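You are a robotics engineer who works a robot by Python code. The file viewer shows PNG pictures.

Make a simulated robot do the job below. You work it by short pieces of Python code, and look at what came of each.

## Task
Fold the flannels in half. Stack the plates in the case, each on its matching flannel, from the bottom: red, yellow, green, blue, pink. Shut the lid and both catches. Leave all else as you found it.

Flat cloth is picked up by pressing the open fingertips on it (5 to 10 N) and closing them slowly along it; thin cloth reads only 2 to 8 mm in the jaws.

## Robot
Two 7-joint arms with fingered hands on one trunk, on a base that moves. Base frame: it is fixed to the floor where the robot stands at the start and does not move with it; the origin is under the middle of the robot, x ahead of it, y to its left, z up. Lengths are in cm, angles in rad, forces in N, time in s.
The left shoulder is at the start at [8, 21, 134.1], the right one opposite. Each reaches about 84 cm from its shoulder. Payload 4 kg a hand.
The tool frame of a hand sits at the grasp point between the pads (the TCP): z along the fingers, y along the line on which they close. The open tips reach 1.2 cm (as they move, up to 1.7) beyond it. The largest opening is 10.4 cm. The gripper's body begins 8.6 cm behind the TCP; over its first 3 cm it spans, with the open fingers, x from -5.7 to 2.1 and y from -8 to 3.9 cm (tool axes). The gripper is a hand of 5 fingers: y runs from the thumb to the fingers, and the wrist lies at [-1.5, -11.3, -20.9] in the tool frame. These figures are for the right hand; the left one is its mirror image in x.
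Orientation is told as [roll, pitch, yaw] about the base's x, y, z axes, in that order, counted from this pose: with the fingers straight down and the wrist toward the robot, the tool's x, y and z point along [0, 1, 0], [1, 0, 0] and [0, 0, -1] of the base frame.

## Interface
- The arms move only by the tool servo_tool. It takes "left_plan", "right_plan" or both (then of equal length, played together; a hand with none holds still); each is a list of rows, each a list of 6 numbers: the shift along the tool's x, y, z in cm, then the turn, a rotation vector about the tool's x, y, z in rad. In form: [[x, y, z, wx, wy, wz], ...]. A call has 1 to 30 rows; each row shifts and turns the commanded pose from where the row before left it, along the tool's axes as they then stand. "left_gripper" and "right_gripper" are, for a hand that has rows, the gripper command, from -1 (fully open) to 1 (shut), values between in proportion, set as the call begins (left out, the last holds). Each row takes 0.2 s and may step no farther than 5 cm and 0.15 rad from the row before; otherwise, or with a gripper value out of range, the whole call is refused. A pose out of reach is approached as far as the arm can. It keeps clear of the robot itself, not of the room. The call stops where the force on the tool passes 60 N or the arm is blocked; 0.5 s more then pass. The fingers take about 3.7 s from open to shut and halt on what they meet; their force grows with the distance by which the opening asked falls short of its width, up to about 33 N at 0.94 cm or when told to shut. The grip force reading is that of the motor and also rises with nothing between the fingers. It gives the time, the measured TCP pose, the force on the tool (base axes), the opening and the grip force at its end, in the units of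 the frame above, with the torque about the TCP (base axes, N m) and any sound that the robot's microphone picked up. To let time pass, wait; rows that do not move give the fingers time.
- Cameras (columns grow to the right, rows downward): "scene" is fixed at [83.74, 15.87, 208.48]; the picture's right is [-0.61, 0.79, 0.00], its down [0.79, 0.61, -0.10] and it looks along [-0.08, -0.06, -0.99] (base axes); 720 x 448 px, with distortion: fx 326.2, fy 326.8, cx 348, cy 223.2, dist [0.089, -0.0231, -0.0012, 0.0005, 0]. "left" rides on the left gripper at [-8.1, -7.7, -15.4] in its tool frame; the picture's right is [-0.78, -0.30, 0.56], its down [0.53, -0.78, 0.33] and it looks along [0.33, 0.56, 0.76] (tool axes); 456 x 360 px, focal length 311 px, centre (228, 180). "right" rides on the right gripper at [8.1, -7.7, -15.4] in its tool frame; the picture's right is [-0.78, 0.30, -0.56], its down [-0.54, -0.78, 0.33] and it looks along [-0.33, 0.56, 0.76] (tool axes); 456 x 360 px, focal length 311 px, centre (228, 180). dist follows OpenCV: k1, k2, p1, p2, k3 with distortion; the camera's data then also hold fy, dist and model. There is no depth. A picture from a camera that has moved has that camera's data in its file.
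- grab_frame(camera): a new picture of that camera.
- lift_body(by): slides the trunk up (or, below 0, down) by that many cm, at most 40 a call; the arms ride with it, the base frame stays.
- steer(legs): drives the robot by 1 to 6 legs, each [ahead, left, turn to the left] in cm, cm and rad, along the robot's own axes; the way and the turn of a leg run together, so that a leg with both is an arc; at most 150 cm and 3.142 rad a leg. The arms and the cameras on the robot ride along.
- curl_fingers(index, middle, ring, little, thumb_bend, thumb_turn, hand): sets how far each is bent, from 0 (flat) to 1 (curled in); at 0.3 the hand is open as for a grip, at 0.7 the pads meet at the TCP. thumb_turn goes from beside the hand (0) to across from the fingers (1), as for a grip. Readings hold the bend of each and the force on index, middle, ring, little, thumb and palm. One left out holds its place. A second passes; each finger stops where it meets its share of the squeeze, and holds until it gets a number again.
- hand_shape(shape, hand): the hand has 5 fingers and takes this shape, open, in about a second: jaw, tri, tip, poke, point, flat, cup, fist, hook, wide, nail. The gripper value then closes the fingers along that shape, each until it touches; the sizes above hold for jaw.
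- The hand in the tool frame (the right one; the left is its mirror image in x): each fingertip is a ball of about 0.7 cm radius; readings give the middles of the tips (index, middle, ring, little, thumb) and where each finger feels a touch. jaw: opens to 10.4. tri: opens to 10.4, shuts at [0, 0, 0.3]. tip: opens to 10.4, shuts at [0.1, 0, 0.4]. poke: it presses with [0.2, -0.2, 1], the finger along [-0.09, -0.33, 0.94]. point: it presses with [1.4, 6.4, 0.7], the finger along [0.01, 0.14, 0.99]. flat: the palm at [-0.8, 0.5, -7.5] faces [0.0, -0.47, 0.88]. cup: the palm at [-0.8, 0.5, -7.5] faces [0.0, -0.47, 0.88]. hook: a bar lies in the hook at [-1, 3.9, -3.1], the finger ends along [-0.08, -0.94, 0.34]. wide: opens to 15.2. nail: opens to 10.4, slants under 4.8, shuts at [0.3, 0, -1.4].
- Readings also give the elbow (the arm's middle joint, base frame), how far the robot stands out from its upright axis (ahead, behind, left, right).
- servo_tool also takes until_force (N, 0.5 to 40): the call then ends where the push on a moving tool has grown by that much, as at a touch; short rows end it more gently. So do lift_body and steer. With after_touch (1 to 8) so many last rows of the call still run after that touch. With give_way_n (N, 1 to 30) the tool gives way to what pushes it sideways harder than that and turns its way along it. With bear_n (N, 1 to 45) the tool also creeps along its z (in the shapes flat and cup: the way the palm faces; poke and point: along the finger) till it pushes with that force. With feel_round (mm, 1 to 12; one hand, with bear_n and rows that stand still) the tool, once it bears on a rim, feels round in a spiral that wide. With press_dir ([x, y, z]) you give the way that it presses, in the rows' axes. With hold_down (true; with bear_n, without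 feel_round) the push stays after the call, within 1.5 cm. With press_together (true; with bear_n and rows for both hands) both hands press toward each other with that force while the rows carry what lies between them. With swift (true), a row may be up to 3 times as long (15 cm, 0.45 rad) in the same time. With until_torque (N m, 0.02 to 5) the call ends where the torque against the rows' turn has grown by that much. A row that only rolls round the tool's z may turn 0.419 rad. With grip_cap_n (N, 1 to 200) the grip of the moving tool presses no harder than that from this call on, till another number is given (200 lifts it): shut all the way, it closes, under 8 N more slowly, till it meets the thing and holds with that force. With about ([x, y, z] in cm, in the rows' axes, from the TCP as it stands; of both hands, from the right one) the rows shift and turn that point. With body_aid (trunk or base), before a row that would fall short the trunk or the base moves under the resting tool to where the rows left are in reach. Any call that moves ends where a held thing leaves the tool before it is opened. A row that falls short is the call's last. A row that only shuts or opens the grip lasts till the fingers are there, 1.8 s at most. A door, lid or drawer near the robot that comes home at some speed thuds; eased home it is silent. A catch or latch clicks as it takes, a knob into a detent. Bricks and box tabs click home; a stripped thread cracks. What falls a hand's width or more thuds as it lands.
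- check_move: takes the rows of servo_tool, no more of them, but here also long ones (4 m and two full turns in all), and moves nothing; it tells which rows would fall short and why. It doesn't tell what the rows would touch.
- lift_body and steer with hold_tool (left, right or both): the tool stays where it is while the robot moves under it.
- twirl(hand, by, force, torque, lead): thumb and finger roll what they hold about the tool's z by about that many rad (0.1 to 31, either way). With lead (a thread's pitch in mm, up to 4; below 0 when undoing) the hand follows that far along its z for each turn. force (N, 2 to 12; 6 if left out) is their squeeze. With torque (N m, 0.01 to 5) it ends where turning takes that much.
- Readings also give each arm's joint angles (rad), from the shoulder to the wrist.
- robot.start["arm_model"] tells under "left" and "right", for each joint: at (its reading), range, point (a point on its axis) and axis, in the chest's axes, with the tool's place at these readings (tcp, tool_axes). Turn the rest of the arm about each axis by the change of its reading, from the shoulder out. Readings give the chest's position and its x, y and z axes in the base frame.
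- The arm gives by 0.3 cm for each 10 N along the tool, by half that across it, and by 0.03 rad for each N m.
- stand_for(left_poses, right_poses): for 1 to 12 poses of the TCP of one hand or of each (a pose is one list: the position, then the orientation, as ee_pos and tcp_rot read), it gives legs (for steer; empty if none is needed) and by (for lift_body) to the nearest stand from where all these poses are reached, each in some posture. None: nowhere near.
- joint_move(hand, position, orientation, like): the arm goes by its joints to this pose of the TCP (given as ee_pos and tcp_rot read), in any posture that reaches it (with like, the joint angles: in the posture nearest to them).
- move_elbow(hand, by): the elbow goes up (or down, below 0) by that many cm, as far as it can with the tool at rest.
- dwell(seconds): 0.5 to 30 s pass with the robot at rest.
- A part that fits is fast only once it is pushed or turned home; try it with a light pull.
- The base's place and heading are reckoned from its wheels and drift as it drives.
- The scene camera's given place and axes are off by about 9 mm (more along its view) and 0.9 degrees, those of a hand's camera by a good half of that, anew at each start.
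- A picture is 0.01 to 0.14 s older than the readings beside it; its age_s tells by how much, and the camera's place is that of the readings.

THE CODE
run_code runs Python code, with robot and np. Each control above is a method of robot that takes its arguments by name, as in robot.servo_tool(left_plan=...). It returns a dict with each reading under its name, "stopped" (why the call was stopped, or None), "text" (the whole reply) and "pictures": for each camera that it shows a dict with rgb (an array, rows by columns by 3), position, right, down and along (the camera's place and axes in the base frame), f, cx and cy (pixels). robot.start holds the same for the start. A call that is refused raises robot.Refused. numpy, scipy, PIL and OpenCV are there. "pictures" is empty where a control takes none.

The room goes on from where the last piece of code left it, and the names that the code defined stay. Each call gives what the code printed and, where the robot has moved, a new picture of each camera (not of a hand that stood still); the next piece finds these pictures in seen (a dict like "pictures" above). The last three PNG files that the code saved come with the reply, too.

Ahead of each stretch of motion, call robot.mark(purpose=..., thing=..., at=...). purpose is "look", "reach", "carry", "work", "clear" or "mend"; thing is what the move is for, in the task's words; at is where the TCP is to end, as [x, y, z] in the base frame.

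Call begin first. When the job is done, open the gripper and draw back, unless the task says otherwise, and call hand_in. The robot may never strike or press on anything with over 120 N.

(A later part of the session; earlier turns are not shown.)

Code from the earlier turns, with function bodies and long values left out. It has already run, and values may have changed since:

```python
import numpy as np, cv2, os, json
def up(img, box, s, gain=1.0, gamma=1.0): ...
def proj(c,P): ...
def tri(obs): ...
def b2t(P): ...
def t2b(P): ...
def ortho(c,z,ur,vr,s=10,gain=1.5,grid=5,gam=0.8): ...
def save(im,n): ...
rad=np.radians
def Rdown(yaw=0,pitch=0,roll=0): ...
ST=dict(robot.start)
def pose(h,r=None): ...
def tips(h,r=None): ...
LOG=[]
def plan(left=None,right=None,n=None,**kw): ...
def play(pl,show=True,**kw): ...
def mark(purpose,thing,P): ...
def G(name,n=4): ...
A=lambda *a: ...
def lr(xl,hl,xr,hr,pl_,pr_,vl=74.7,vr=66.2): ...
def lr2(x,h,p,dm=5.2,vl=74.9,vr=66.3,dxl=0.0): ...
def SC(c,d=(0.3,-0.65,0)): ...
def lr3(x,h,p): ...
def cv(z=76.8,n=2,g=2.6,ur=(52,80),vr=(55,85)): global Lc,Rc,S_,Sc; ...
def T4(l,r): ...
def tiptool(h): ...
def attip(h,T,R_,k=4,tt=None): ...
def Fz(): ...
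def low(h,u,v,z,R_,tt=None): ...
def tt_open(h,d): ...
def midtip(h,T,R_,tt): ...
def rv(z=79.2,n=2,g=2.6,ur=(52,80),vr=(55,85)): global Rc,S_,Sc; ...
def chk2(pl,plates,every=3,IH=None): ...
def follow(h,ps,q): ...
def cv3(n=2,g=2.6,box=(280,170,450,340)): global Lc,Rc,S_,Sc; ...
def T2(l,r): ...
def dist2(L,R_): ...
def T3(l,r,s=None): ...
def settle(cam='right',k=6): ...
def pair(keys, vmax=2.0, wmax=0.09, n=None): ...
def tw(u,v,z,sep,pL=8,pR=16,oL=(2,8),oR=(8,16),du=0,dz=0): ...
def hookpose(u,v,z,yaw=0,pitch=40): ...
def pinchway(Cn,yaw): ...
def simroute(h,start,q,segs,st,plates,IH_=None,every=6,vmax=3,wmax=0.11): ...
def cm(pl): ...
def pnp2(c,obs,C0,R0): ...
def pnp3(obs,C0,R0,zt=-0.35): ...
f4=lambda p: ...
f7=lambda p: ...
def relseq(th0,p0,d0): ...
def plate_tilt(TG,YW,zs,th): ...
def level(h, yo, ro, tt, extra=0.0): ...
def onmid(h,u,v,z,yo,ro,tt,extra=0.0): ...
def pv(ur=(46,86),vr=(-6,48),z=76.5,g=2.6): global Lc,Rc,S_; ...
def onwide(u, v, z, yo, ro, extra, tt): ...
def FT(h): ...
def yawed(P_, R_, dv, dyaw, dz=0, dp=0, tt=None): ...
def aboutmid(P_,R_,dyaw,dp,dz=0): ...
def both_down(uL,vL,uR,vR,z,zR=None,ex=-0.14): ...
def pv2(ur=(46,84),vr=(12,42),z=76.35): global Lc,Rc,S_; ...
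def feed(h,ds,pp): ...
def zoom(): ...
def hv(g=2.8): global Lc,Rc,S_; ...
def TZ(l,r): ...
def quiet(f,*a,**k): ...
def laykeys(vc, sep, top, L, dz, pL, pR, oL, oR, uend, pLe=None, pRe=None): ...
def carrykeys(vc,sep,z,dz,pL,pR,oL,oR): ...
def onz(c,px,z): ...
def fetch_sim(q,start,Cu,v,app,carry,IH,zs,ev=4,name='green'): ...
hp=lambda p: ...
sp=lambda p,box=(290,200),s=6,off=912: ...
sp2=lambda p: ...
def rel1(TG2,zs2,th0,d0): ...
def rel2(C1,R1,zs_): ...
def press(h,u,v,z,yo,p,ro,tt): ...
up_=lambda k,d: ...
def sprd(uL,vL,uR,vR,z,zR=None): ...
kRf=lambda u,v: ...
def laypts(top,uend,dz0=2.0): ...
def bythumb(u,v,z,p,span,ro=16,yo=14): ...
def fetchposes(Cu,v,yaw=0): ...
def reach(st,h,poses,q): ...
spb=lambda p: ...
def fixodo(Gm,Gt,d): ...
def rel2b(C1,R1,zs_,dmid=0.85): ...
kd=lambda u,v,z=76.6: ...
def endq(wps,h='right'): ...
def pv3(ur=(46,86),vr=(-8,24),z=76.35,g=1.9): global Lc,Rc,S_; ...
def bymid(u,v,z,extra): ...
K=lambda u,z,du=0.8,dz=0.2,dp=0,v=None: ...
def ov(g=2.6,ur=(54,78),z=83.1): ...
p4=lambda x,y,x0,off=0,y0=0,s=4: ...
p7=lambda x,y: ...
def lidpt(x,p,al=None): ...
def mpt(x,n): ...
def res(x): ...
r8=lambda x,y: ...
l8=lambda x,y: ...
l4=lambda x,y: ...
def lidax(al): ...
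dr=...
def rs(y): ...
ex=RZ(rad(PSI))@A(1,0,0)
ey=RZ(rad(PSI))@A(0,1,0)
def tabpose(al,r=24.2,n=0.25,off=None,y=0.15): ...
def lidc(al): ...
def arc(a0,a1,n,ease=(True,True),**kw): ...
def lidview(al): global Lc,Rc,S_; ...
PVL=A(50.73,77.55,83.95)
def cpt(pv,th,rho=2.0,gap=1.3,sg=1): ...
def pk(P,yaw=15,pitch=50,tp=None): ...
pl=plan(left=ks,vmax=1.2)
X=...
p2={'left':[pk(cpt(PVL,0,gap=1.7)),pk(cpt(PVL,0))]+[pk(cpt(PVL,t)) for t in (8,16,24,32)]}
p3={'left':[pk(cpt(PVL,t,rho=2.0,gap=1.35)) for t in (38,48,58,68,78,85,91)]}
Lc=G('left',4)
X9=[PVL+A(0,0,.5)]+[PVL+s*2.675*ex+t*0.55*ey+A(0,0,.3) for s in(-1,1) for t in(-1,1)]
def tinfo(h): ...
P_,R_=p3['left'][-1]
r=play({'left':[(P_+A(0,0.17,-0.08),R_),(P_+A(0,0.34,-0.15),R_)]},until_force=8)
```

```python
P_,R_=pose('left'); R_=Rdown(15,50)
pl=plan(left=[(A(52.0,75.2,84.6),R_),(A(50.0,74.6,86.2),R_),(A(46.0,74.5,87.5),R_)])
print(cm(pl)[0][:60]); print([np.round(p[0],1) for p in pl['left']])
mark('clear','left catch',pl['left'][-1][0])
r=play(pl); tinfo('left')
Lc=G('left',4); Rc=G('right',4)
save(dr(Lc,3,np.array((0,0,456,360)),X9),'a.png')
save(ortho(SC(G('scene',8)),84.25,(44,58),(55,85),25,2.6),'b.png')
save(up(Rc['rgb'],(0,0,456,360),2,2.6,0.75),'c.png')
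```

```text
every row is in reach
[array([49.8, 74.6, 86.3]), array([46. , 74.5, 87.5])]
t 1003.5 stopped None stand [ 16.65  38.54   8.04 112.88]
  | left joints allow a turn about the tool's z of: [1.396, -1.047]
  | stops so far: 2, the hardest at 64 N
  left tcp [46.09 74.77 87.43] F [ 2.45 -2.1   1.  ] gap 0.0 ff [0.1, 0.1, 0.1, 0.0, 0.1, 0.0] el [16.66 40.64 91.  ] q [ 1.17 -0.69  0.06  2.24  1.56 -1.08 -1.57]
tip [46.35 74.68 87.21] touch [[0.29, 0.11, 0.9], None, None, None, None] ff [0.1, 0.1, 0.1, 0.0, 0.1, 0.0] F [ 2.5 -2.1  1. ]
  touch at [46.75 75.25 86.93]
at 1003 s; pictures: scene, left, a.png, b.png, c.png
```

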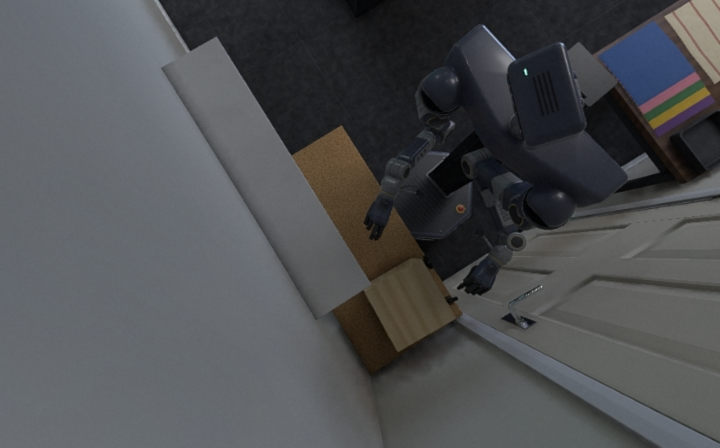

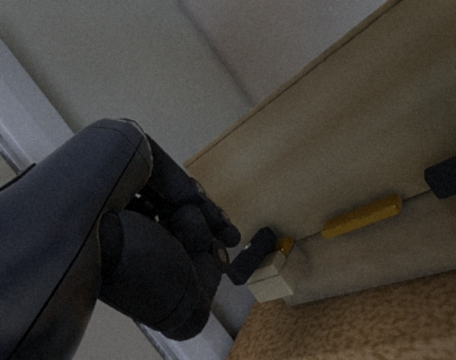

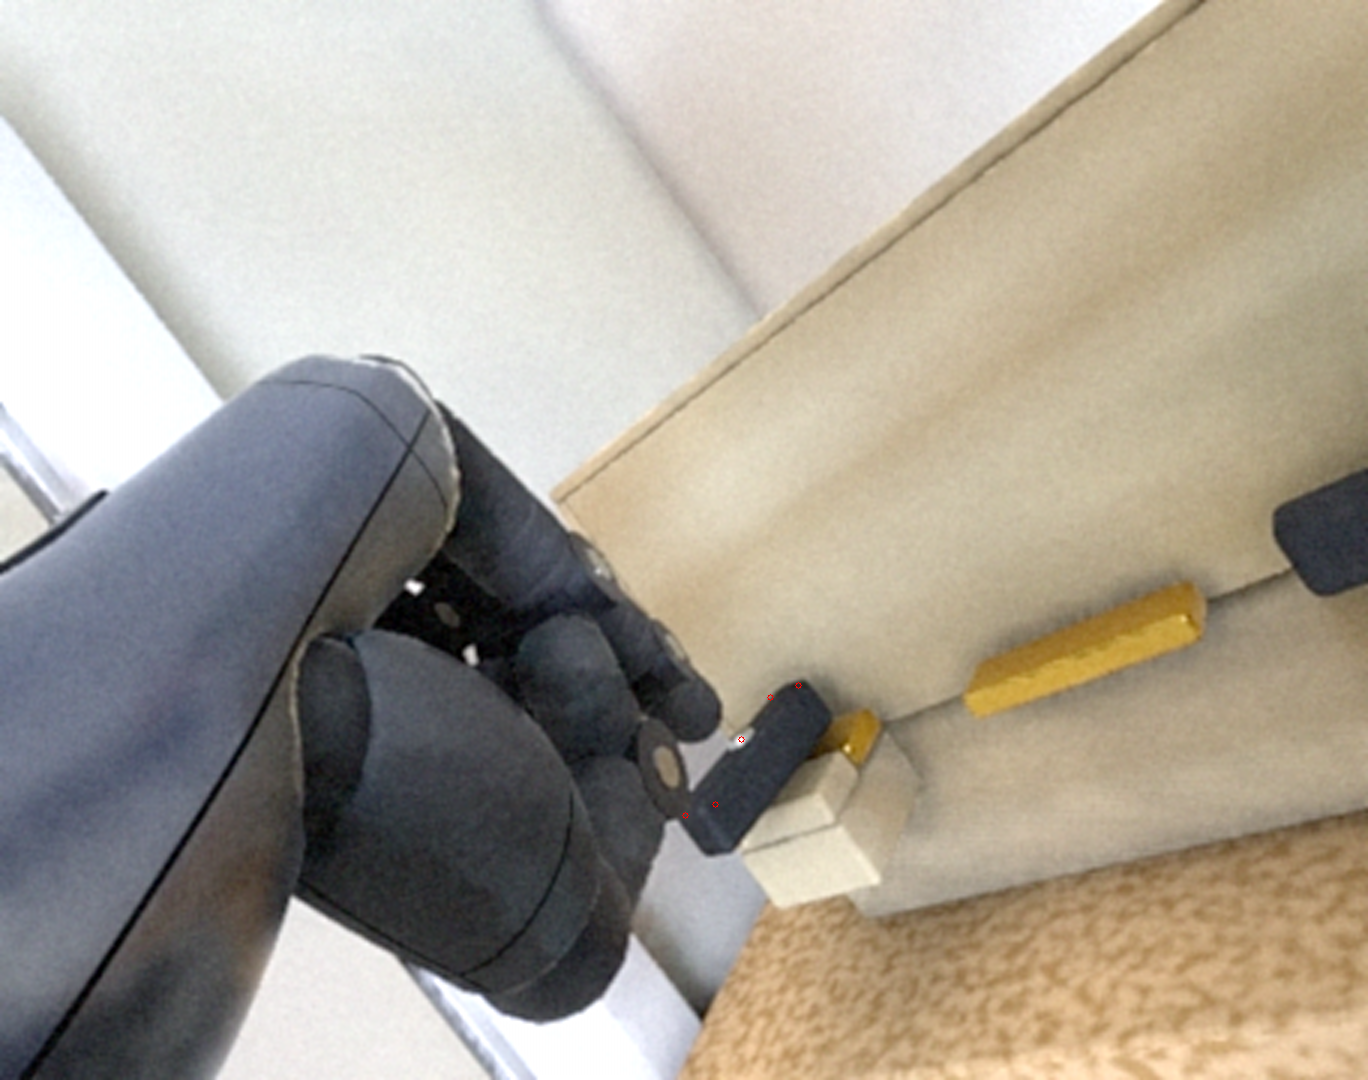

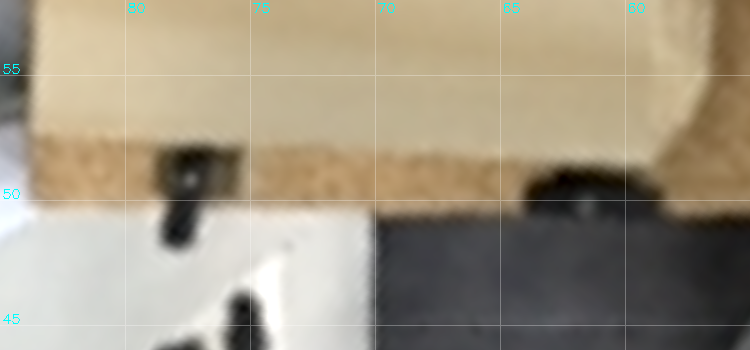

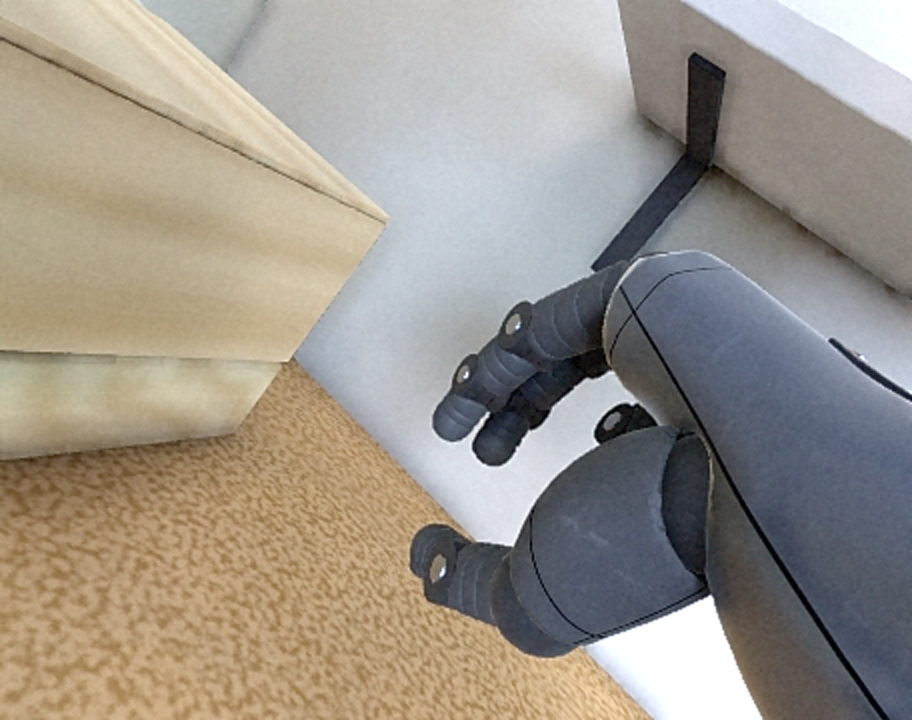

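```python
Lc=G('left',12)
box=np.array((215,215,315,310)); s=11
def barpts(pv,th,L=2.675,w=0.55,z0=83.0,z1=84.25):
    t=rad(th); d=ex*np.sin(t)-ey*np.cos(t); n=-ex*np.cos(t)-ey*np.sin(t)
    return [np.r_[(pv+a*L*d+b*w*n)[:2],z] for z in(z1,z0) for a,b in((1,1),(1,-1),(-1,-1),(-1,1))]
def drbox(c,s,box,Xs,cols,g=3.2):
    im=up(c['rgb'],box,s,g,0.7).copy()
    for X,col in zip(Xs,cols):
        q=((proj(c,t2b(np.array(X)))-box[:2]+.5)*s-.5).astype(int)
        for i,j in((0,1),(1,2),(2,3),(3,0),(4,5),(5,6),(6,7),(7,4),(0,4),(1,5),(2,6),(3,7)): cv2.line(im,tuple(q[i]),tuple(q[j]),col,1)
    return im
save(np.hstack([up(Lc['rgb'],box,s,3.6,0.6),drbox(Lc,s,box,[barpts(PVL,90),barpts(PVL,80)],[(255,0,0),(0,255,0)])]),'a.png')
save(ortho(SC(G('scene',16)),84.25,(46,54),(72,83),70,2.6,grid=1),'b.png')
```

```text
at 1003 s; pictures: b.png
```

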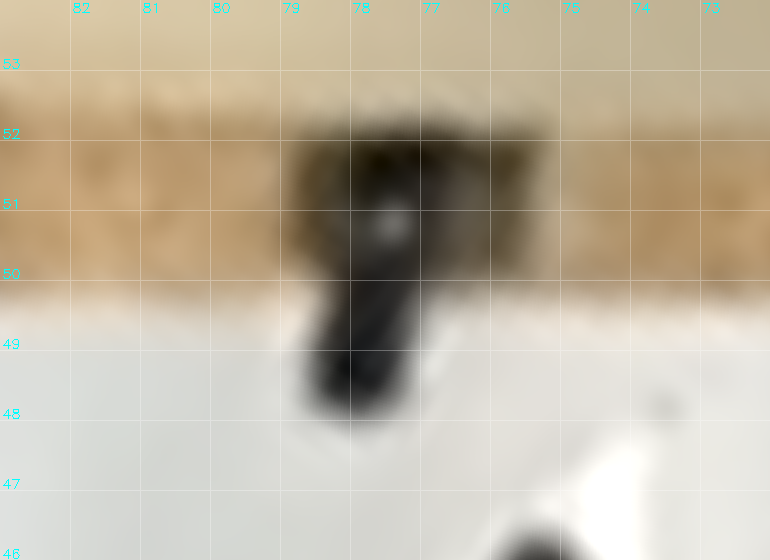

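View a.png

```text
The path a.png is not an absolute path, it should start with `/`. Maybe you meant /a.png?
```

```python
import os; print(os.getcwd())
save(drbox(Lc,s,box,[barpts(PVL,90),barpts(PVL,80)],[(255,0,0),(0,255,0)]),'d.png')
save(up(Lc['rgb'],box,s,3.6,0.6),'e.png')
```

```text
/workdir/runs/start0
at 1003 s; pictures: d.png, e.png
```

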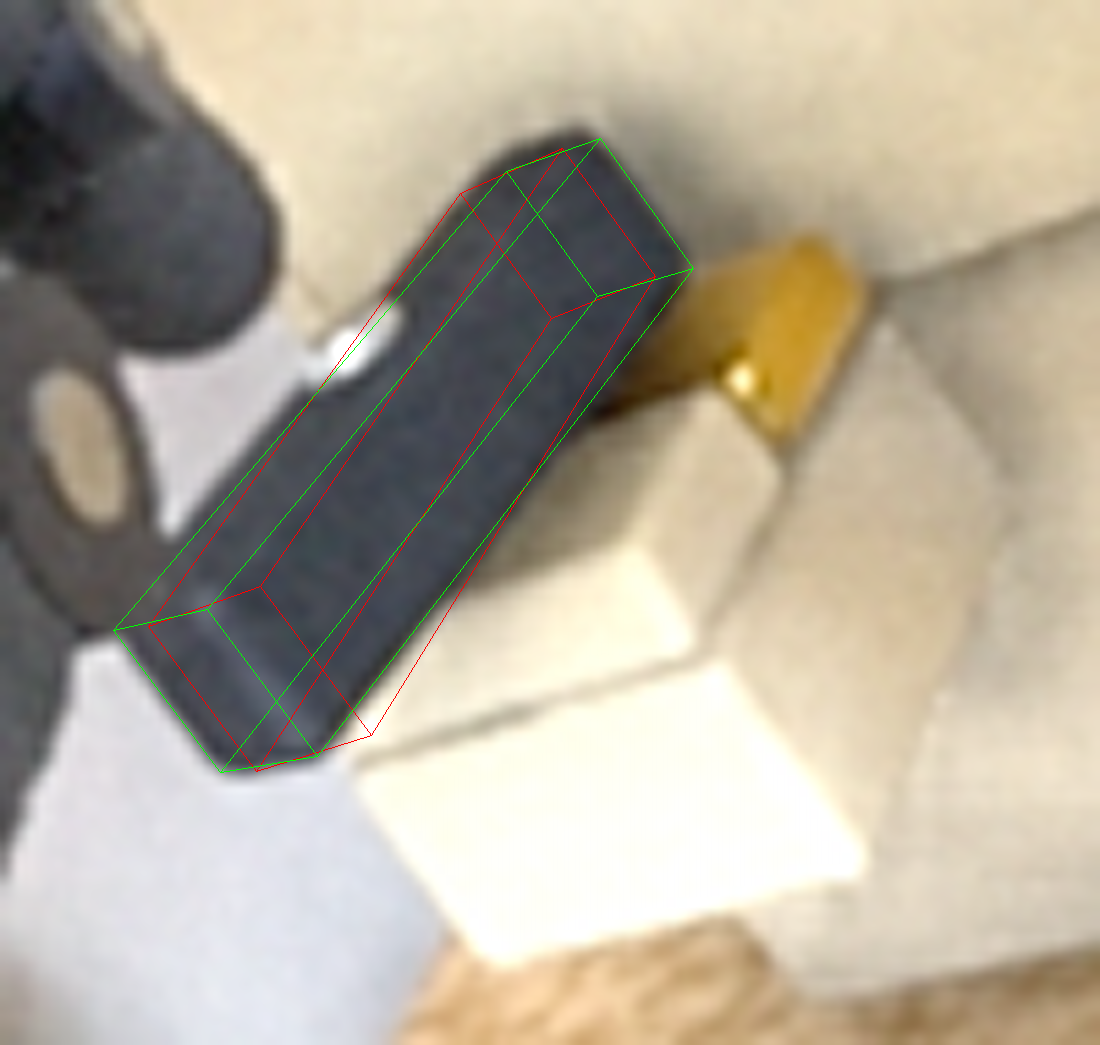

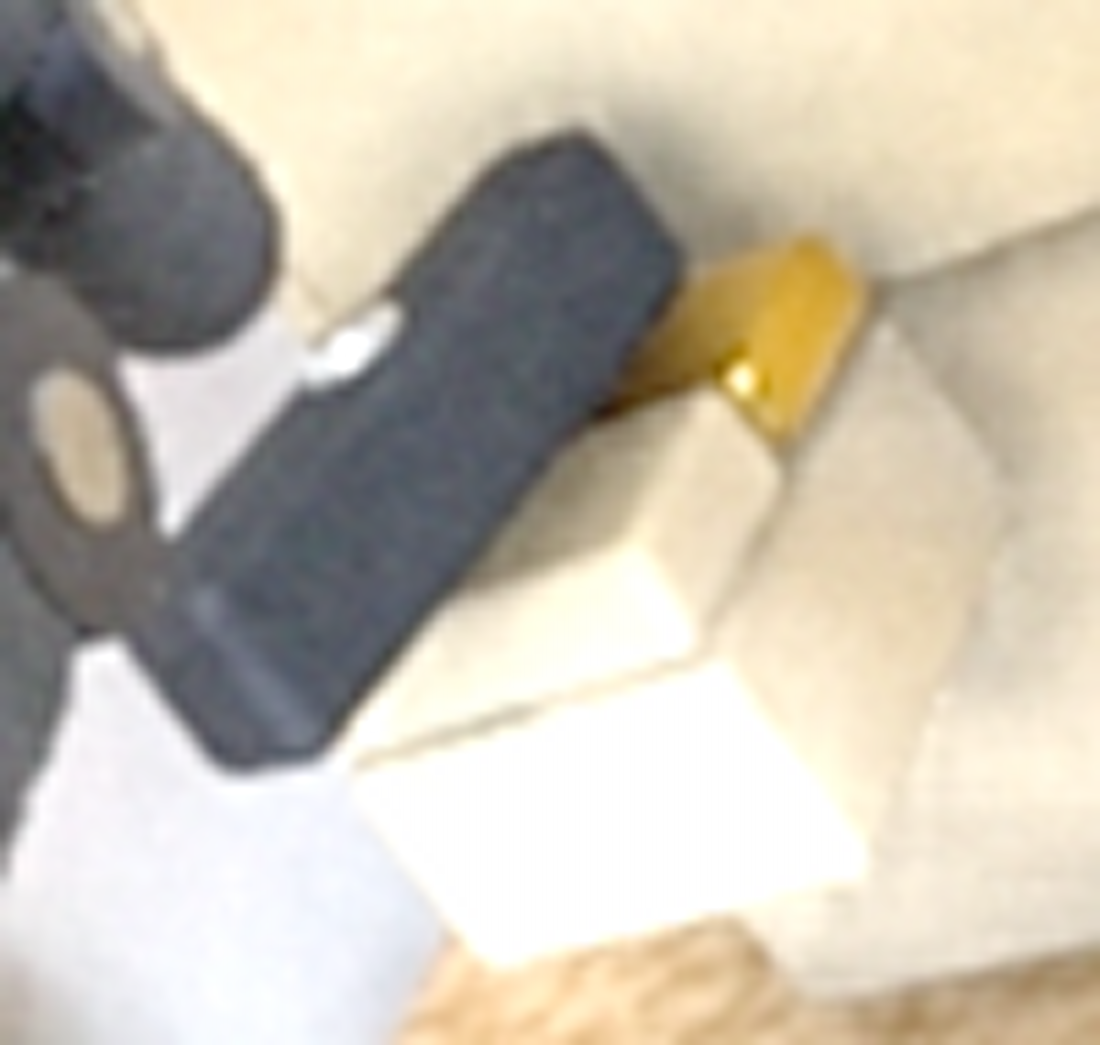

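```python
P0,R0=pose('left',LOG[-1])
cp=R0.T@(b2t(np.array(Lc['position']))-P0); cax={k:R0.T@b2t(np.array(Lc[k])) for k in('right','down','along')}
def camat(r):
    P_,R_=pose('left',r); d=dict(Lc); d['position']=t2b(P_+R_@cp)
    for k in cax: d[k]=t2b(R_@cax[k])
    return d
print(cp)
c1,c2,c3,c4=camat(LOG[-6]),camat(LOG[-4]),camat(LOG[-3]),camat(LOG[-1])
h3=lambda p:(np.array(p,float)+.5)/3-.5
def T3(obs):
    P,e=tri([(c,*h3(p)) for c,p in obs]); print(np.round(b2t(P),2),e); return b2t(P)
print('tab -v top corner at wall'); a=T3([(c1,(815,783)),(c2,(752,673)),(c3,(763,733)),(c4,(868,710))])
print('tab -v bottom corner at wall'); a=T3([(c1,(828,800)),(c2,(767,690)),(c3,(777,753)),(c4,(882,725))])
print('lip -v top corner at wall'); a=T3([(c1,(1113,632)),(c2,(1108,505)),(c3,(1182,557)),(c4,(1193,582))])
print('lip -v bottom corner at wall'); a=T3([(c1,(1130,657)),(c2,(1126,529)),(c3,(1204,588)),(c4,(1207,605))])
print('lip +v bottom front'); a=T3([(c1,(922,769)),(c2,(858,675)),(c3,(888,751)),(c4,(977,717))])
print('block bottom -v front'); a=T3([(c1,(826,942)),(c2,(748,872)),(c3,(757,975)),(c4,(880,882))])
```

```text
[ -8.44  -7.89 -15.7 ]
tab -v top corner at wall
[53.99 75.8  82.51] [array([-0.1, -0.1]), array([0.5, 0.2]), array([-0.5,  0.2]), array([ 0.1, -0.2])]
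tab -v bottom corner at wall
[53.93 75.71 81.96] [array([-0.3, -0.5]), array([0.4, 0.5]), array([0.4, 0.2]), array([-0.3, -0.1])]
lip -v top corner at wall
[53.27 66.53 82.61] [array([ 0.1, -0.3]), array([0.4, 0.6]), array([-0.2,  0.4]), array([-0.3, -0.5])]
lip -v bottom corner at wall
[53.56 66.58 81.87] [array([-0.7, -0.8]), array([0.9, 1.8]), array([-0.2,  0.6]), array([ 0.2, -1. ])]
lip +v bottom front
[51.93 72.15 82.06] [array([-0.1, -0.4]), array([1. , 0.5]), array([-0.5, -0.6]), array([-0.3,  0.4])]
block bottom -v front
[49.89 76.02 79.82] [array([ 0.2, -0.3]), array([0.2, 0.3]), array([-0. , -0.7]), array([-0.3,  0.5])]
at 1003 s; pictures: none, as the robot has not moved
```

```python
import collections
ks=collections.Counter()
for e in LOG:
    for ln in e['text'].split('\n'):
        if not ln.startswith(('left_','right_','time','trunk travel','robot x','stands out','chest','stops so far','left joints','right joints')): ks[ln[:70]]+=1
for k,v in ks.most_common(60): print(v,k)
print('right bar +v end corners'); 
a=T3([(c1,(1181,541)),(c2,(1189,407)),(c3,(1308,447)),(c4,(1272,522))])
a=T3([(c1,(1222,598)),(c2,(1245,497)),(c4,(1320,597))])
print('right screw',onz(c1,h3((1315,456)),84.4))
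save(ortho(SC(G('scene',16)),84.25,(46,54),(56,67),70,4.5,grid=1),'b.png')
```

```text
2 stopped in row 7 (left hand): the force on the tool changed by as much
2 stopped in row 4 (left hand): the held thing left the tool; the comman
2 stopped in row 1 (left hand): the held thing left the tool; the comman
1 stopped in row 10 (right hand): the force on the tool changed by as mu
1 left hand out of reach, approached as far as the arm can: row 1
1 stopped in row 4 (left hand): the force on the tool passed its limit a
1 stopped in row 3 (left hand): the force on the tool passed its limit a
1 left hand out of reach, approached as far as the arm can: row 23 (row 
1 right hand out of reach, approached as far as the arm can: row 11 (row
1 stopped in row 4 (right hand): the held thing left the tool; the comma
1 stopped in row 3 (left hand): the held thing left the tool; the comman
1 stopped in row 3 (right hand): the held thing left the tool; the comma
1 stopped in row 2 (left hand): the held thing left the tool; the comman
1 stopped in row 2 (left hand): the force on the tool changed by as much
right bar +v end corners
[50.29 64.2  84.3 ] [array([-0.6, -0.4]), array([ 0.7, -0.1]), array([-0.4,  1.6]), array([ 0.4, -0.5])]
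[49.42 64.16 83.05] [array([ 0.3, -0.1]), array([0. , 0.3]), array([-0.4, -0.2])]
right screw [50.79 61.25 84.4 ]
at 1003 s; pictures: b.png
```

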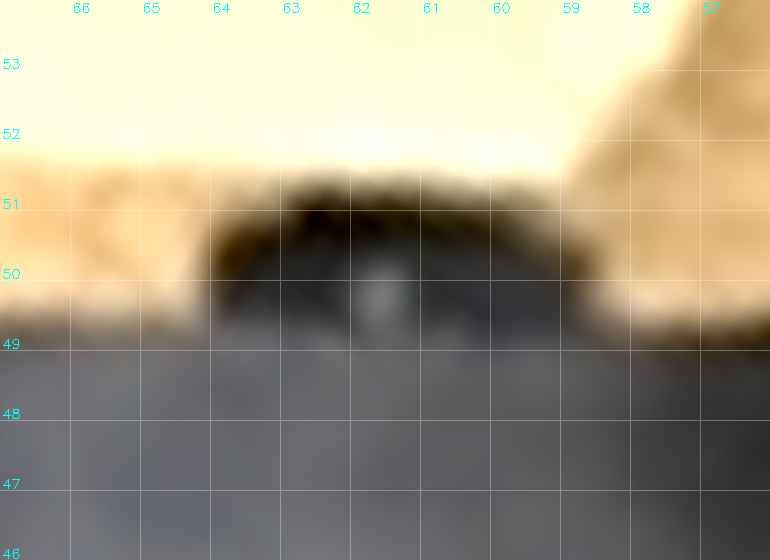

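```python
PVR=A(49.72,61.55,83.8)
TPK=A(-0.2,-0.02,0.3)
for yw in (0,8,15):
    w=[pk(cpt(PVR,0,gap=3.6)+A(0,2.5,1.8),yw),pk(cpt(PVR,0,gap=2.1),yw)]
    pl=plan(left=w)
    full={'left':pl['left']+[pk(cpt(PVR,t),yw) for t in (0,20,40,60,80,100)]}
    print(yw,len(pl['left']),cm(full)[0][:200]); print(chk2(full,{},20))
```

```text
0 7 every row is in reach
 0  l [46.  73.7 87.4] q[ 1.2 -0.7  0.   2.2  1.5 -1.1 -1.6] 3.2 k2#7 | apart 9.7
 6  l [47.3 59.9 84. ] q[ 1.1 -1.  -0.1  2.2  1.6 -1.2 -2. ] 0.5 k1#7 | apart 7.8
 7  l [48.1 59.8 84. ] q[ 1.1 -1.  -0.1  2.2  1.6 -1.1 -2. ] -0.3 k1#7 | apart 7.7
 8  l [48.8 59.5 84. ] q[ 1.1 -1.  -0.2  2.2  1.5 -1.1 -2. ] -1.1 k1#7 | apart 7.6
 9  l [49.7 59.4 84. ] q[ 1.1 -1.  -0.2  2.2  1.5 -1.1 -2. ] -1.7 k1#7 | apart 7.5
10  l [50.5 59.6 84. ] q[ 1.1 -1.  -0.3  2.2  1.5 -1.1 -2. ] -1.9 k1#7 | apart 7.5
11  l [51.2 60.  84. ] q[ 1.1 -0.9 -0.3  2.2  1.5 -1.1 -1.9] -2.4 k1#7 | apart 7.6
12  l [51.6 60.7 84. ] q[ 1.2 -0.9 -0.3  2.1  1.4 -1.  -1.9] -2.4 k1#7 | apart 7.8
-2.4064278760968847
8 7 left hand would fall short: row 6, 7, 9 (row 6: the arm would meet the robot's body; short by 0.4 cm and 0.0 rad; another posture of the arm reaches the last pose; with body_aid the robot looks for a 
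 0  l [46.  73.7 87.4] q[ 1.2 -0.7  0.   2.2  1.5 -1.1 -1.6] 3.2 k2#7 | apart 9.5
 6  l [47.3 59.8 84. ] q[ 1.2 -1.2 -0.1  2.2  1.7 -1.1 -2.2] 0.5 k1#7 | apart 6.2
 7  l [48.1 59.8 84. ] q[ 1.2 -1.1 -0.2  2.2  1.6 -1.1 -2.2] -0.3 k1#7 | apart 6.0
 8  l [48.8 59.4 84. ] q[ 1.2 -1.1 -0.2  2.2  1.6 -1.  -2.2] -1.1 k1#7 | apart 5.9
 9  l [49.6 59.3 84. ] q[ 1.2 -1.1 -0.3  2.2  1.6 -1.  -2.2] -1.7 k1#7 | apart 5.7
10  l [50.4 59.5 84. ] q[ 1.2 -1.1 -0.3  2.2  1.6 -1.  -2.1] -1.9 k1#7 | apart 5.6
11  l [51.1 60.  84. ] q[ 1.2 -1.1 -0.3  2.1  1.5 -1.  -2.1] -2.4 k1#7 | apart 5.5
12  l [51.6 60.7 84. ] q[ 1.2 -1.1 -0.3  2.1  1.5 -1.  -2.1] -2.4 k1#7 | apart 5.6
-2.4064278760968847
15 7 left hand would fall short: row 5, 6, 7, 9 (row 5: the arm would meet the robot's body; short by 2.5 cm and 0.0 rad; another posture of the arm reaches the last pose; with body_aid the robot looks for
 0  l [46.  73.7 87.4] q[ 1.2 -0.7  0.   2.2  1.5 -1.  -1.6] 3.2 k2#7 | apart 9.3
 4  l [45.8 62.3 85.8] q[ 1.  -1.2 -0.1  2.2  1.8 -0.9 -2.2] ERR 2.0 k1#7 | apart 9.5
 5  l [46.7 60.5 84.6] q[ 0.8 -1.2 -0.2  2.2  2.  -0.7 -2.4] ERR 1.1 k1#7 | apart 12.2
 6  l [47.2 59.8 84. ] q[ 0.8 -1.2 -0.3  2.2  2.1 -0.6 -2.5] ERR 0.5 k1#7 | apart 11.8
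 7  l [48.  59.8 84. ] q[ 0.8 -1.1 -0.3  2.2  2.1 -0.6 -2.5] -0.3 k1#7 | apart 11.2
 8  l [48.8 59.4 84. ] q[ 0.8 -1.1 -0.3  2.1  2.1 -0.6 -2.5] -1.0 k1#7 | apart 10.6
 9  l [49.6 59.3 84. ] q[ 0.8 -1.1 -0.4  2.1  2.1 -0.5 -2.5] -1.7 k1#7 | apart 10.1
10  l [50.4 59.5 84. ] q[ 0.8 -1.1 -0.4  2.1  2.  -0.5 -2.5] -1.9 k1#7 | apart 9.7
11  l [51.1 60.  84. ] q[ 0.8 -1.  -0.4  2.1  2.  -0.5 -2.5] -2.4 k1#7 | apart 9.6
12  l [51.6 60.6 84. ] q[ 0.8 -1.  -0.4  2.1  2.  -0.4 -2.4] -2.4 k1#7 | apart 9.8
-9
at 1003 s; pictures: scene
```

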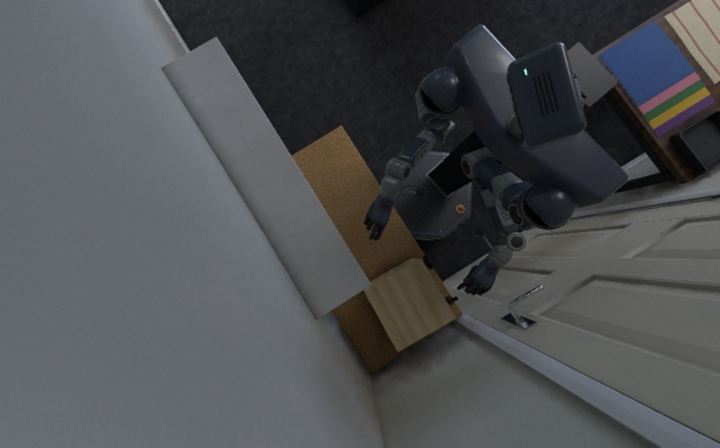

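```python
yw=0
pl=plan(left=[pk(cpt(PVR,0,gap=3.6)+A(0,2.5,1.8),yw),pk(cpt(PVR,0,gap=2.1),yw)])
mark('reach','right catch',pl['left'][-1][0])
r=play(pl); F0=FT('left').copy(); print(tiptool('left')[0])
Lc5=G('left',4)
p2={'left':[pk(cpt(PVR,0,gap=1.7),yw)]+[pk(cpt(PVR,t),yw) for t in (0,10,20,30,40,50,60)]}
mark('work','right catch',pk(cpt(PVR,90),yw)[0])
r=play(p2,until_force=10); tinfo('left'); print(np.round(FT('left')-F0,2), np.round(p2['left'][-1][0],2))
Lc=G('left',4)
save(up(Lc5['rgb'],(100,100,400,360),3,3,0.7),'c.png')
save(up(Lc['rgb'],(100,100,400,360),3,3,0.7),'a.png')
save(ortho(SC(G('scene',8)),84.25,(44,58),(55,85),25,3.6),'b.png')
```

```text
t 1005.3 stopped None stand [ 16.65  38.53   8.04 112.84]
  | left joints allow a turn about the tool's z of: [0.0, -0.175]
  | stops so far: 2, the hardest at 64 N
  left tcp [47.26 59.82 83.97] F [ 1.68 -3.22  1.5 ] gap 0.0 ff [0.1, 0.0, 0.1, 0.0, 0.0, 0.0] el [17.82 33.81 99.7 ] q [ 1.28 -1.05 -0.09  2.18  1.54 -1.34 -2.01]
[-0.15 -0.02  0.31]
t 1007.1 stopped stopped in row 6 (left hand): the force on the tool changed by as much as was asked; the commanded pose now lies on the row's line, as far along as the tool got stand [ 16.65  38.53   8.04 112.84]
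  | left joints allow a turn about the tool's z of: [0.0, -0.175]
  | stops so far: 2, the hardest at 64 N
  | stopped in row 6 (left hand): the force on the tool changed by as much as was asked; the commanded pose now lies on the row's line, as far along as the tool got
  left tcp [48.57 59.58 84.12] F [-3.63 -1.72  2.4 ] gap 0.0 ff [6.7, 0.1, 0.1, 0.0, 0.0, 0.0] el [17.79 33.91 99.51] q [ 1.29 -1.04 -0.15  2.18  1.49 -1.29 -2.  ]
tip [48.25 59.27 83.67] touch [[-0.69, -0.28, 0.88], None, None, None, None] ff [6.7, 0.1, 0.1, 0.0, 0.0, 0.0] F [-3.6 -1.7  2.4]
  touch at [49.06 58.9  83.34]
[-5.32  1.5   0.9  -0.04 -0.04 -0.02] [50.46 59.57 84.01]
at 1007 s; pictures: scene, left, c.png, a.png, b.png
```

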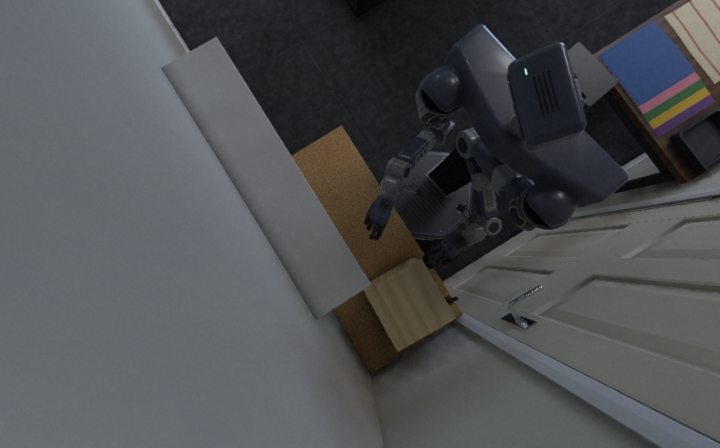

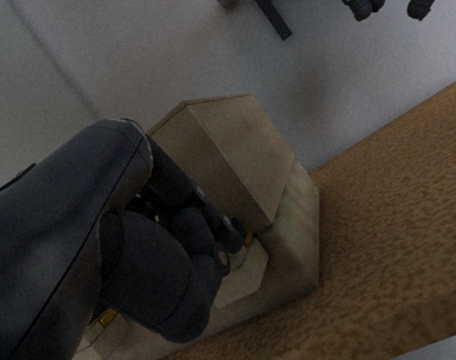

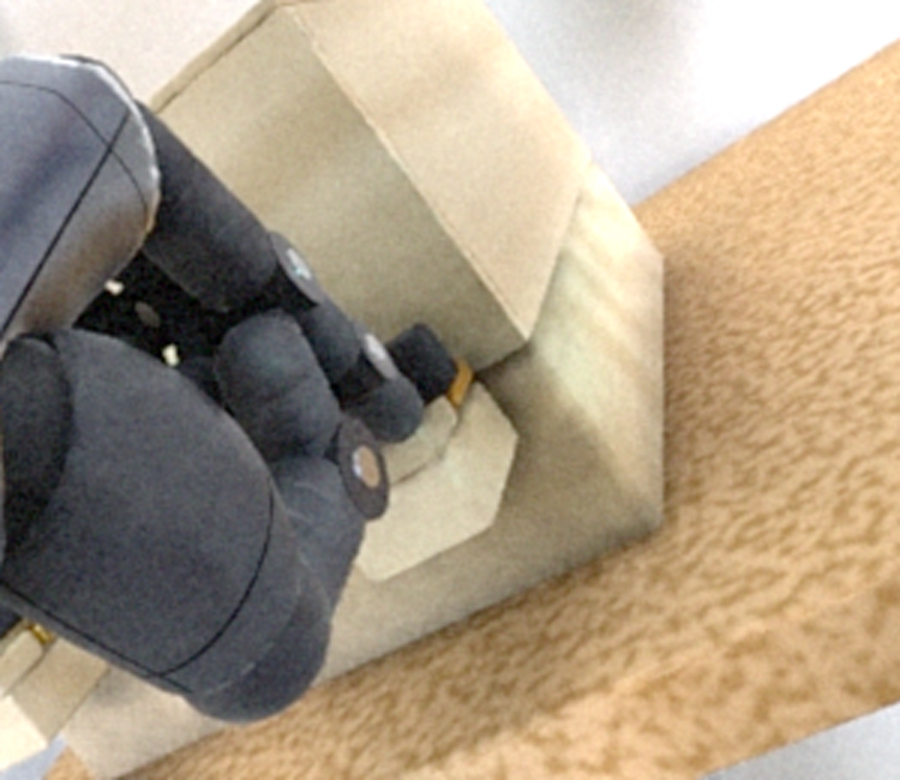

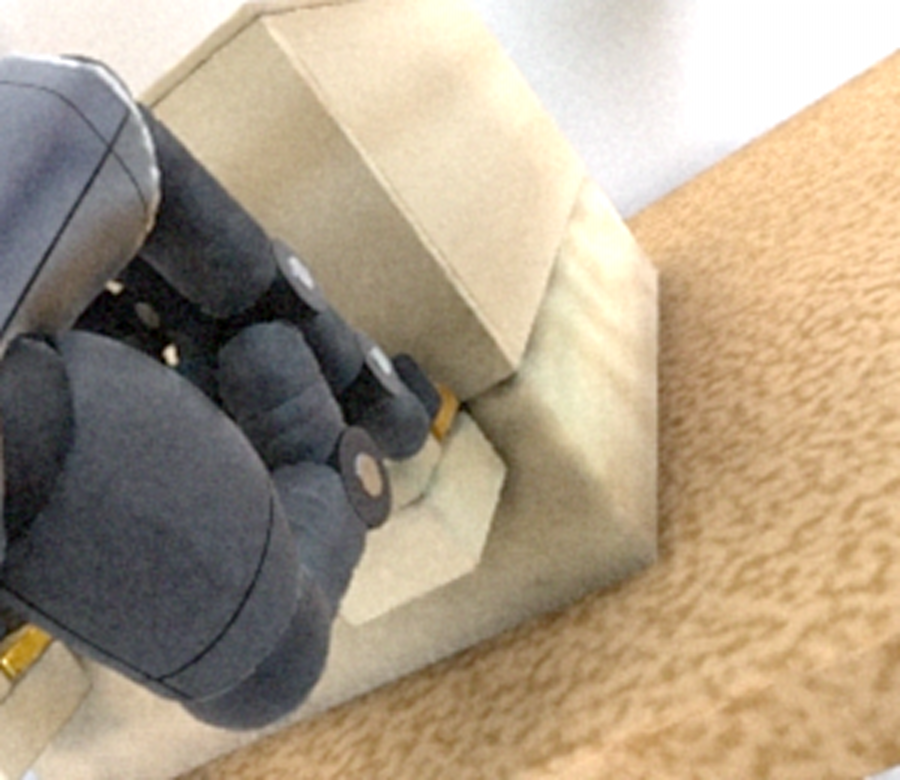

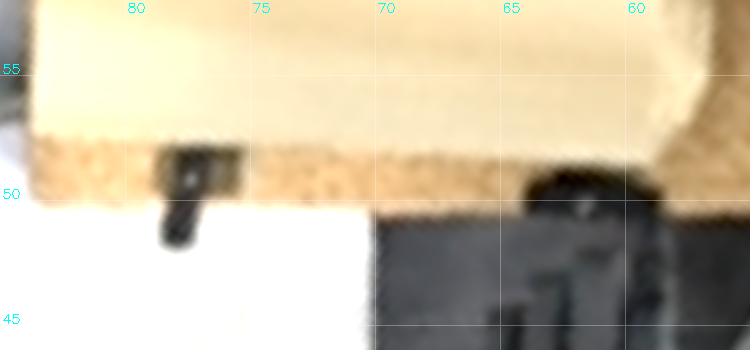

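```python
def cpo(pv,th,rho=2.05,gap=None,z=None):
    t=rad(th); d=-ey*np.cos(t)-ex*np.sin(t); n=ex*np.cos(t)-ey*np.sin(t)
    g=1.3+0.28*np.cos(t)**2 if gap is None else gap
    P=pv+rho*d+g*n; P[2]=np.interp(th,[0,40,70],[84.0,84.0,83.7]) if z is None else z
    return P
TPK=A(-0.15,-0.02,0.31)
way=[A(47.9,59.3,84.6),A(48.7,59.3,85.6),A(50.6,59.3,85.7),A(51.7,59.3,85.0),cpo(PVR,0,gap=2.05,z=84.15)]
p1={'left':[pk(P,0) for P in way]}
p2={'left':[pk(cpo(PVR,t),0) for t in (0,12,24,36,48,58,68)]}
full={'left':p1['left']+p2['left']+[pk(cpo(PVR,t),0) for t in (80,90,100)]}
print([np.round(cpo(PVR,t),2) for t in (0,30,60,80,90)]); c_=cm(full)[0]; print(c_[:200])
if c_.startswith('every'):
    mark('reach','right catch',p1['left'][-1][0])
    r=play(p1); tinfo('left'); F0=FT('left').copy(); print(np.round(p1['left'][-1][0],2))
    save(up(G('left',4)['rgb'],(100,100,400,360),3,3,0.7),'a.png')
```

```text
[array([51.18, 59.41, 84.  ]), array([49.86, 59.01, 84.  ]), array([48.51, 59.4 , 83.8 ]), array([47.84, 60.01, 83.7 ]), array([47.6 , 60.37, 83.7 ])]
every row is in reach
t 1008.5 stopped None stand [ 16.65  38.53   8.04 112.9 ]
  | left joints allow a turn about the tool's z of: [0.175, -0.175]
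  | stops so far: 2, the hardest at 64 N
  left tcp [51.6  59.31 84.32] F [ 3.94 -2.1   0.3 ] gap 0.0 ff [0.0, 0.0, 0.0, 0.0, 0.1, 0.0] el [18.37 34.34 98.6 ] q [ 1.32 -1.01 -0.29  2.16  1.4  -1.22 -1.96]
tip [51.85 59.2  84.12] touch [[-0.69, -0.28, 0.88], None, None, None, None] ff [0.0, 0.0, 0.0, 0.0, 0.1, 0.0] F [ 3.9 -2.1  0.3]
  touch at [52.08 58.61 83.55]
[51.43 59.54 84.36]
at 1009 s; pictures: scene, left, a.png
```

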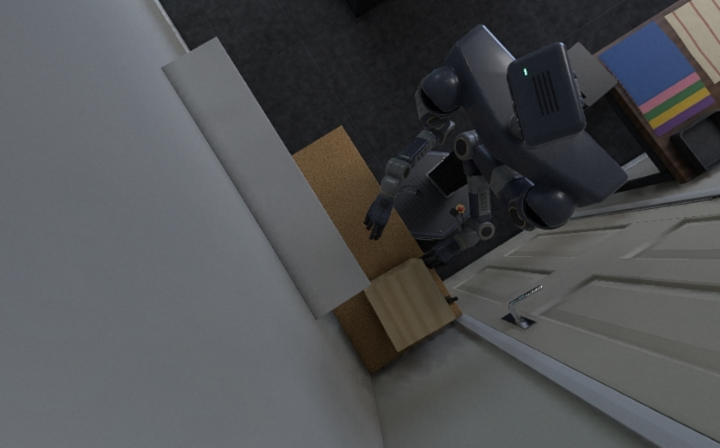

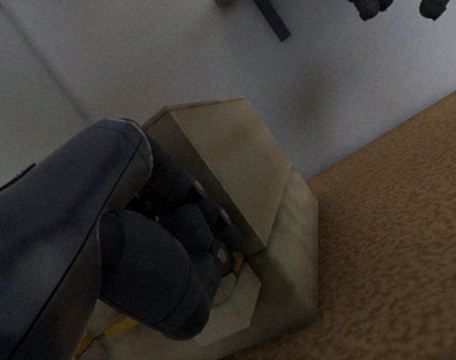

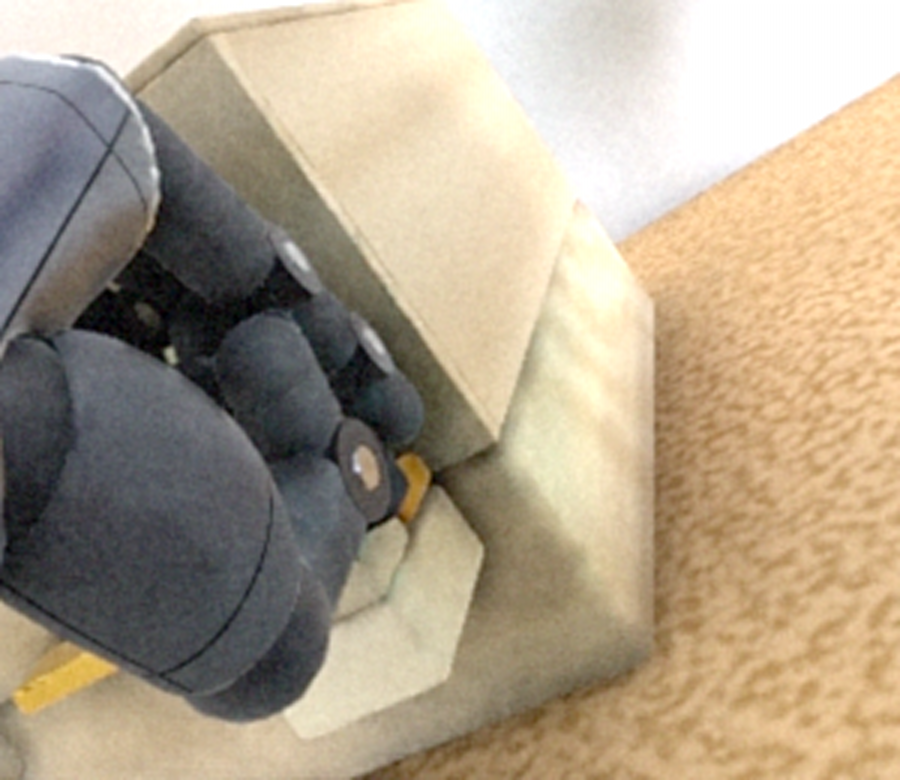

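```python
mark('work','right catch',pk(cpo(PVR,90),0)[0])
r=play(p2,until_force=12); tinfo('left'); print(np.round(FT('left')-F0,2), np.round(p2['left'][-1][0],2))
Lc=G('left',4)
save(drbox(Lc,4,np.array((140,160,340,360)),[barpts(PVR,-68)],[(255,0,0)]),'a.png')
save(ortho(SC(G('scene',8)),84.25,(44,58),(55,85),25,3.6),'b.png')
```

```text
t 1010.6 stopped None stand [ 16.65  38.53   8.04 112.9 ]
  | left joints allow a turn about the tool's z of: [0.0, -0.175]
  | stops so far: 2, the hardest at 64 N
  left tcp [48.09 59.72 83.91] F [ 3.53 -3.94  1.8 ] gap 0.0 ff [0.5, 0.0, 0.0, 0.0, 0.0, 0.0] el [17.4  34.08 99.3 ] q [ 1.27 -1.03 -0.12  2.17  1.53 -1.31 -2.  ]
tip [48.3  59.56 83.68] touch [[0.3, 0.3, -0.82], None, None, None, None] ff [0.5, 0.0, 0.0, 0.0, 0.0, 0.0] F [ 3.5 -3.9  1.8]
  touch at [47.65 60.03 84.66]
[-0.4  -1.84  1.5   0.04  0.08  0.21] [47.98 59.77 83.93]
at 1011 s; pictures: scene, left, a.png, b.png
```

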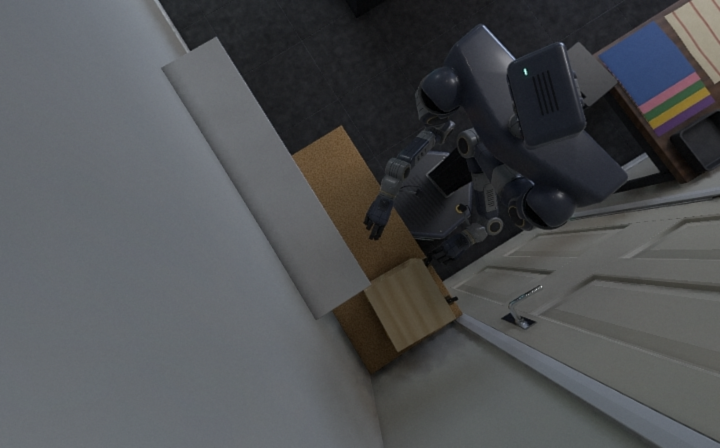

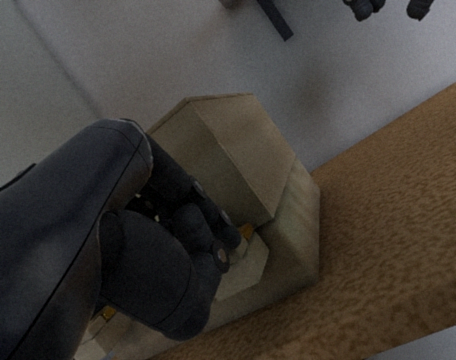

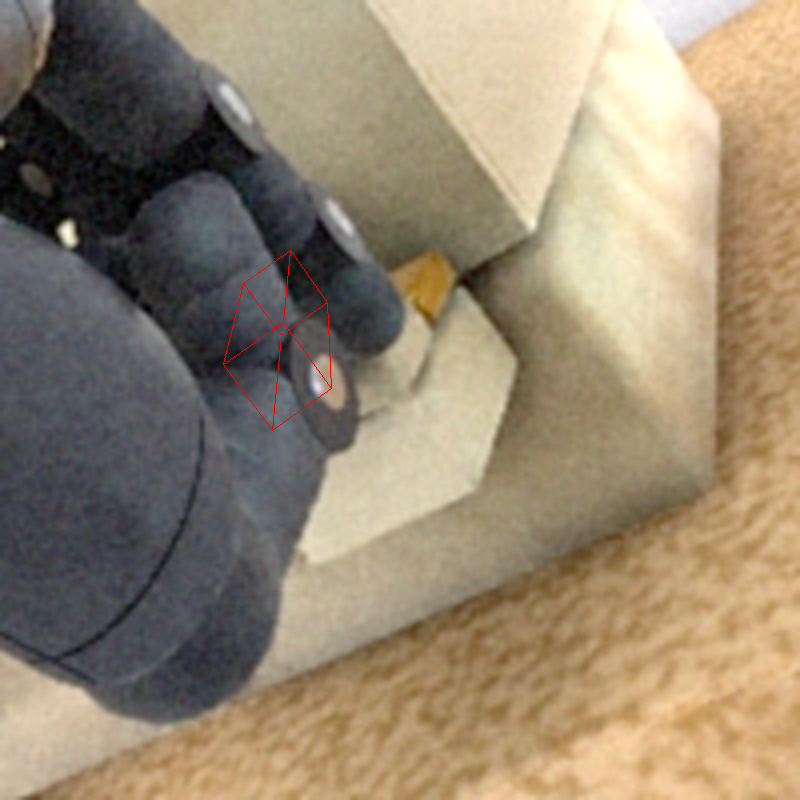

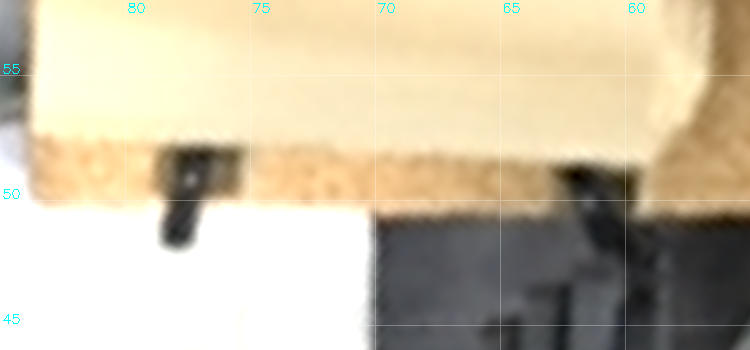

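```python
def ang_r():
    T=tips('left')[0]-PVR; a=-T@ex; b=-T@ey   # outer-arm side
    return np.degrees(np.arctan2(a,b)+np.arcsin(1.3/np.hypot(a,b)))
print('now',round(ang_r(),1))
for ts in ((76,82),(88,),(94,)):
    r=play({'left':[pk(cpo(PVR,t,rho=1.95),0) for t in ts]},show=False,until_force=14)
    print(ts,r['stopped'],[ln for ln in r['text'].split('\n') if not ln.startswith(('left','right','time','trunk','robot x','stands out','chest','stops so'))]); tinfo('left'); print('   angle',round(ang_r(),1),np.round(FT('left')-F0,1)[:3],np.round(pose('left')[0],2))
    if r['stopped'] or ST['left_finger forces'][0]>5: break
save(ortho(SC(G('scene',12)),84.25,(44,58),(55,85),35,3.6),'b.png')
```

```text
now 64.5
(76, 82) None []
tip [47.65 59.86 83.7 ] touch [[0.35, -0.18, -0.01], None, None, None, None] ff [0.7, 0.0, 0.0, 0.0, 0.0, 0.0] F [ 3.  -3.9  1.1]
  touch at [47.46 60.53 83.79]
   angle 76.6 [-0.9 -1.8  0.8] [47.59 60.18 83.92]
(88,) None []
tip [47.72 60.19 83.51] touch [[0.26, -0.03, 0.05], None, None, None, None] ff [1.6, 0.0, 0.0, 0.0, 0.0, 0.1] F [ 1.7 -4.3  1.6]
  touch at [47.56 60.71 83.84]
   angle 85.0 [-2.2 -2.2  1.3] [47.54 60.45 83.89]
(94,) None []
tip [47.77 60.26 83.7 ] touch [[0.28, 0.3, 0.11], None, None, None, None] ff [4.3, 0.0, 0.0, 0.0, 0.0, 0.0] F [ 1.5 -8.1  0.6]
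  touch at [47.62 60.78 84.02]
   angle 87.0 [-2.4 -6.   0.3] [47.34 60.5  83.86]
at 1013 s; pictures: scene, left, b.png
```

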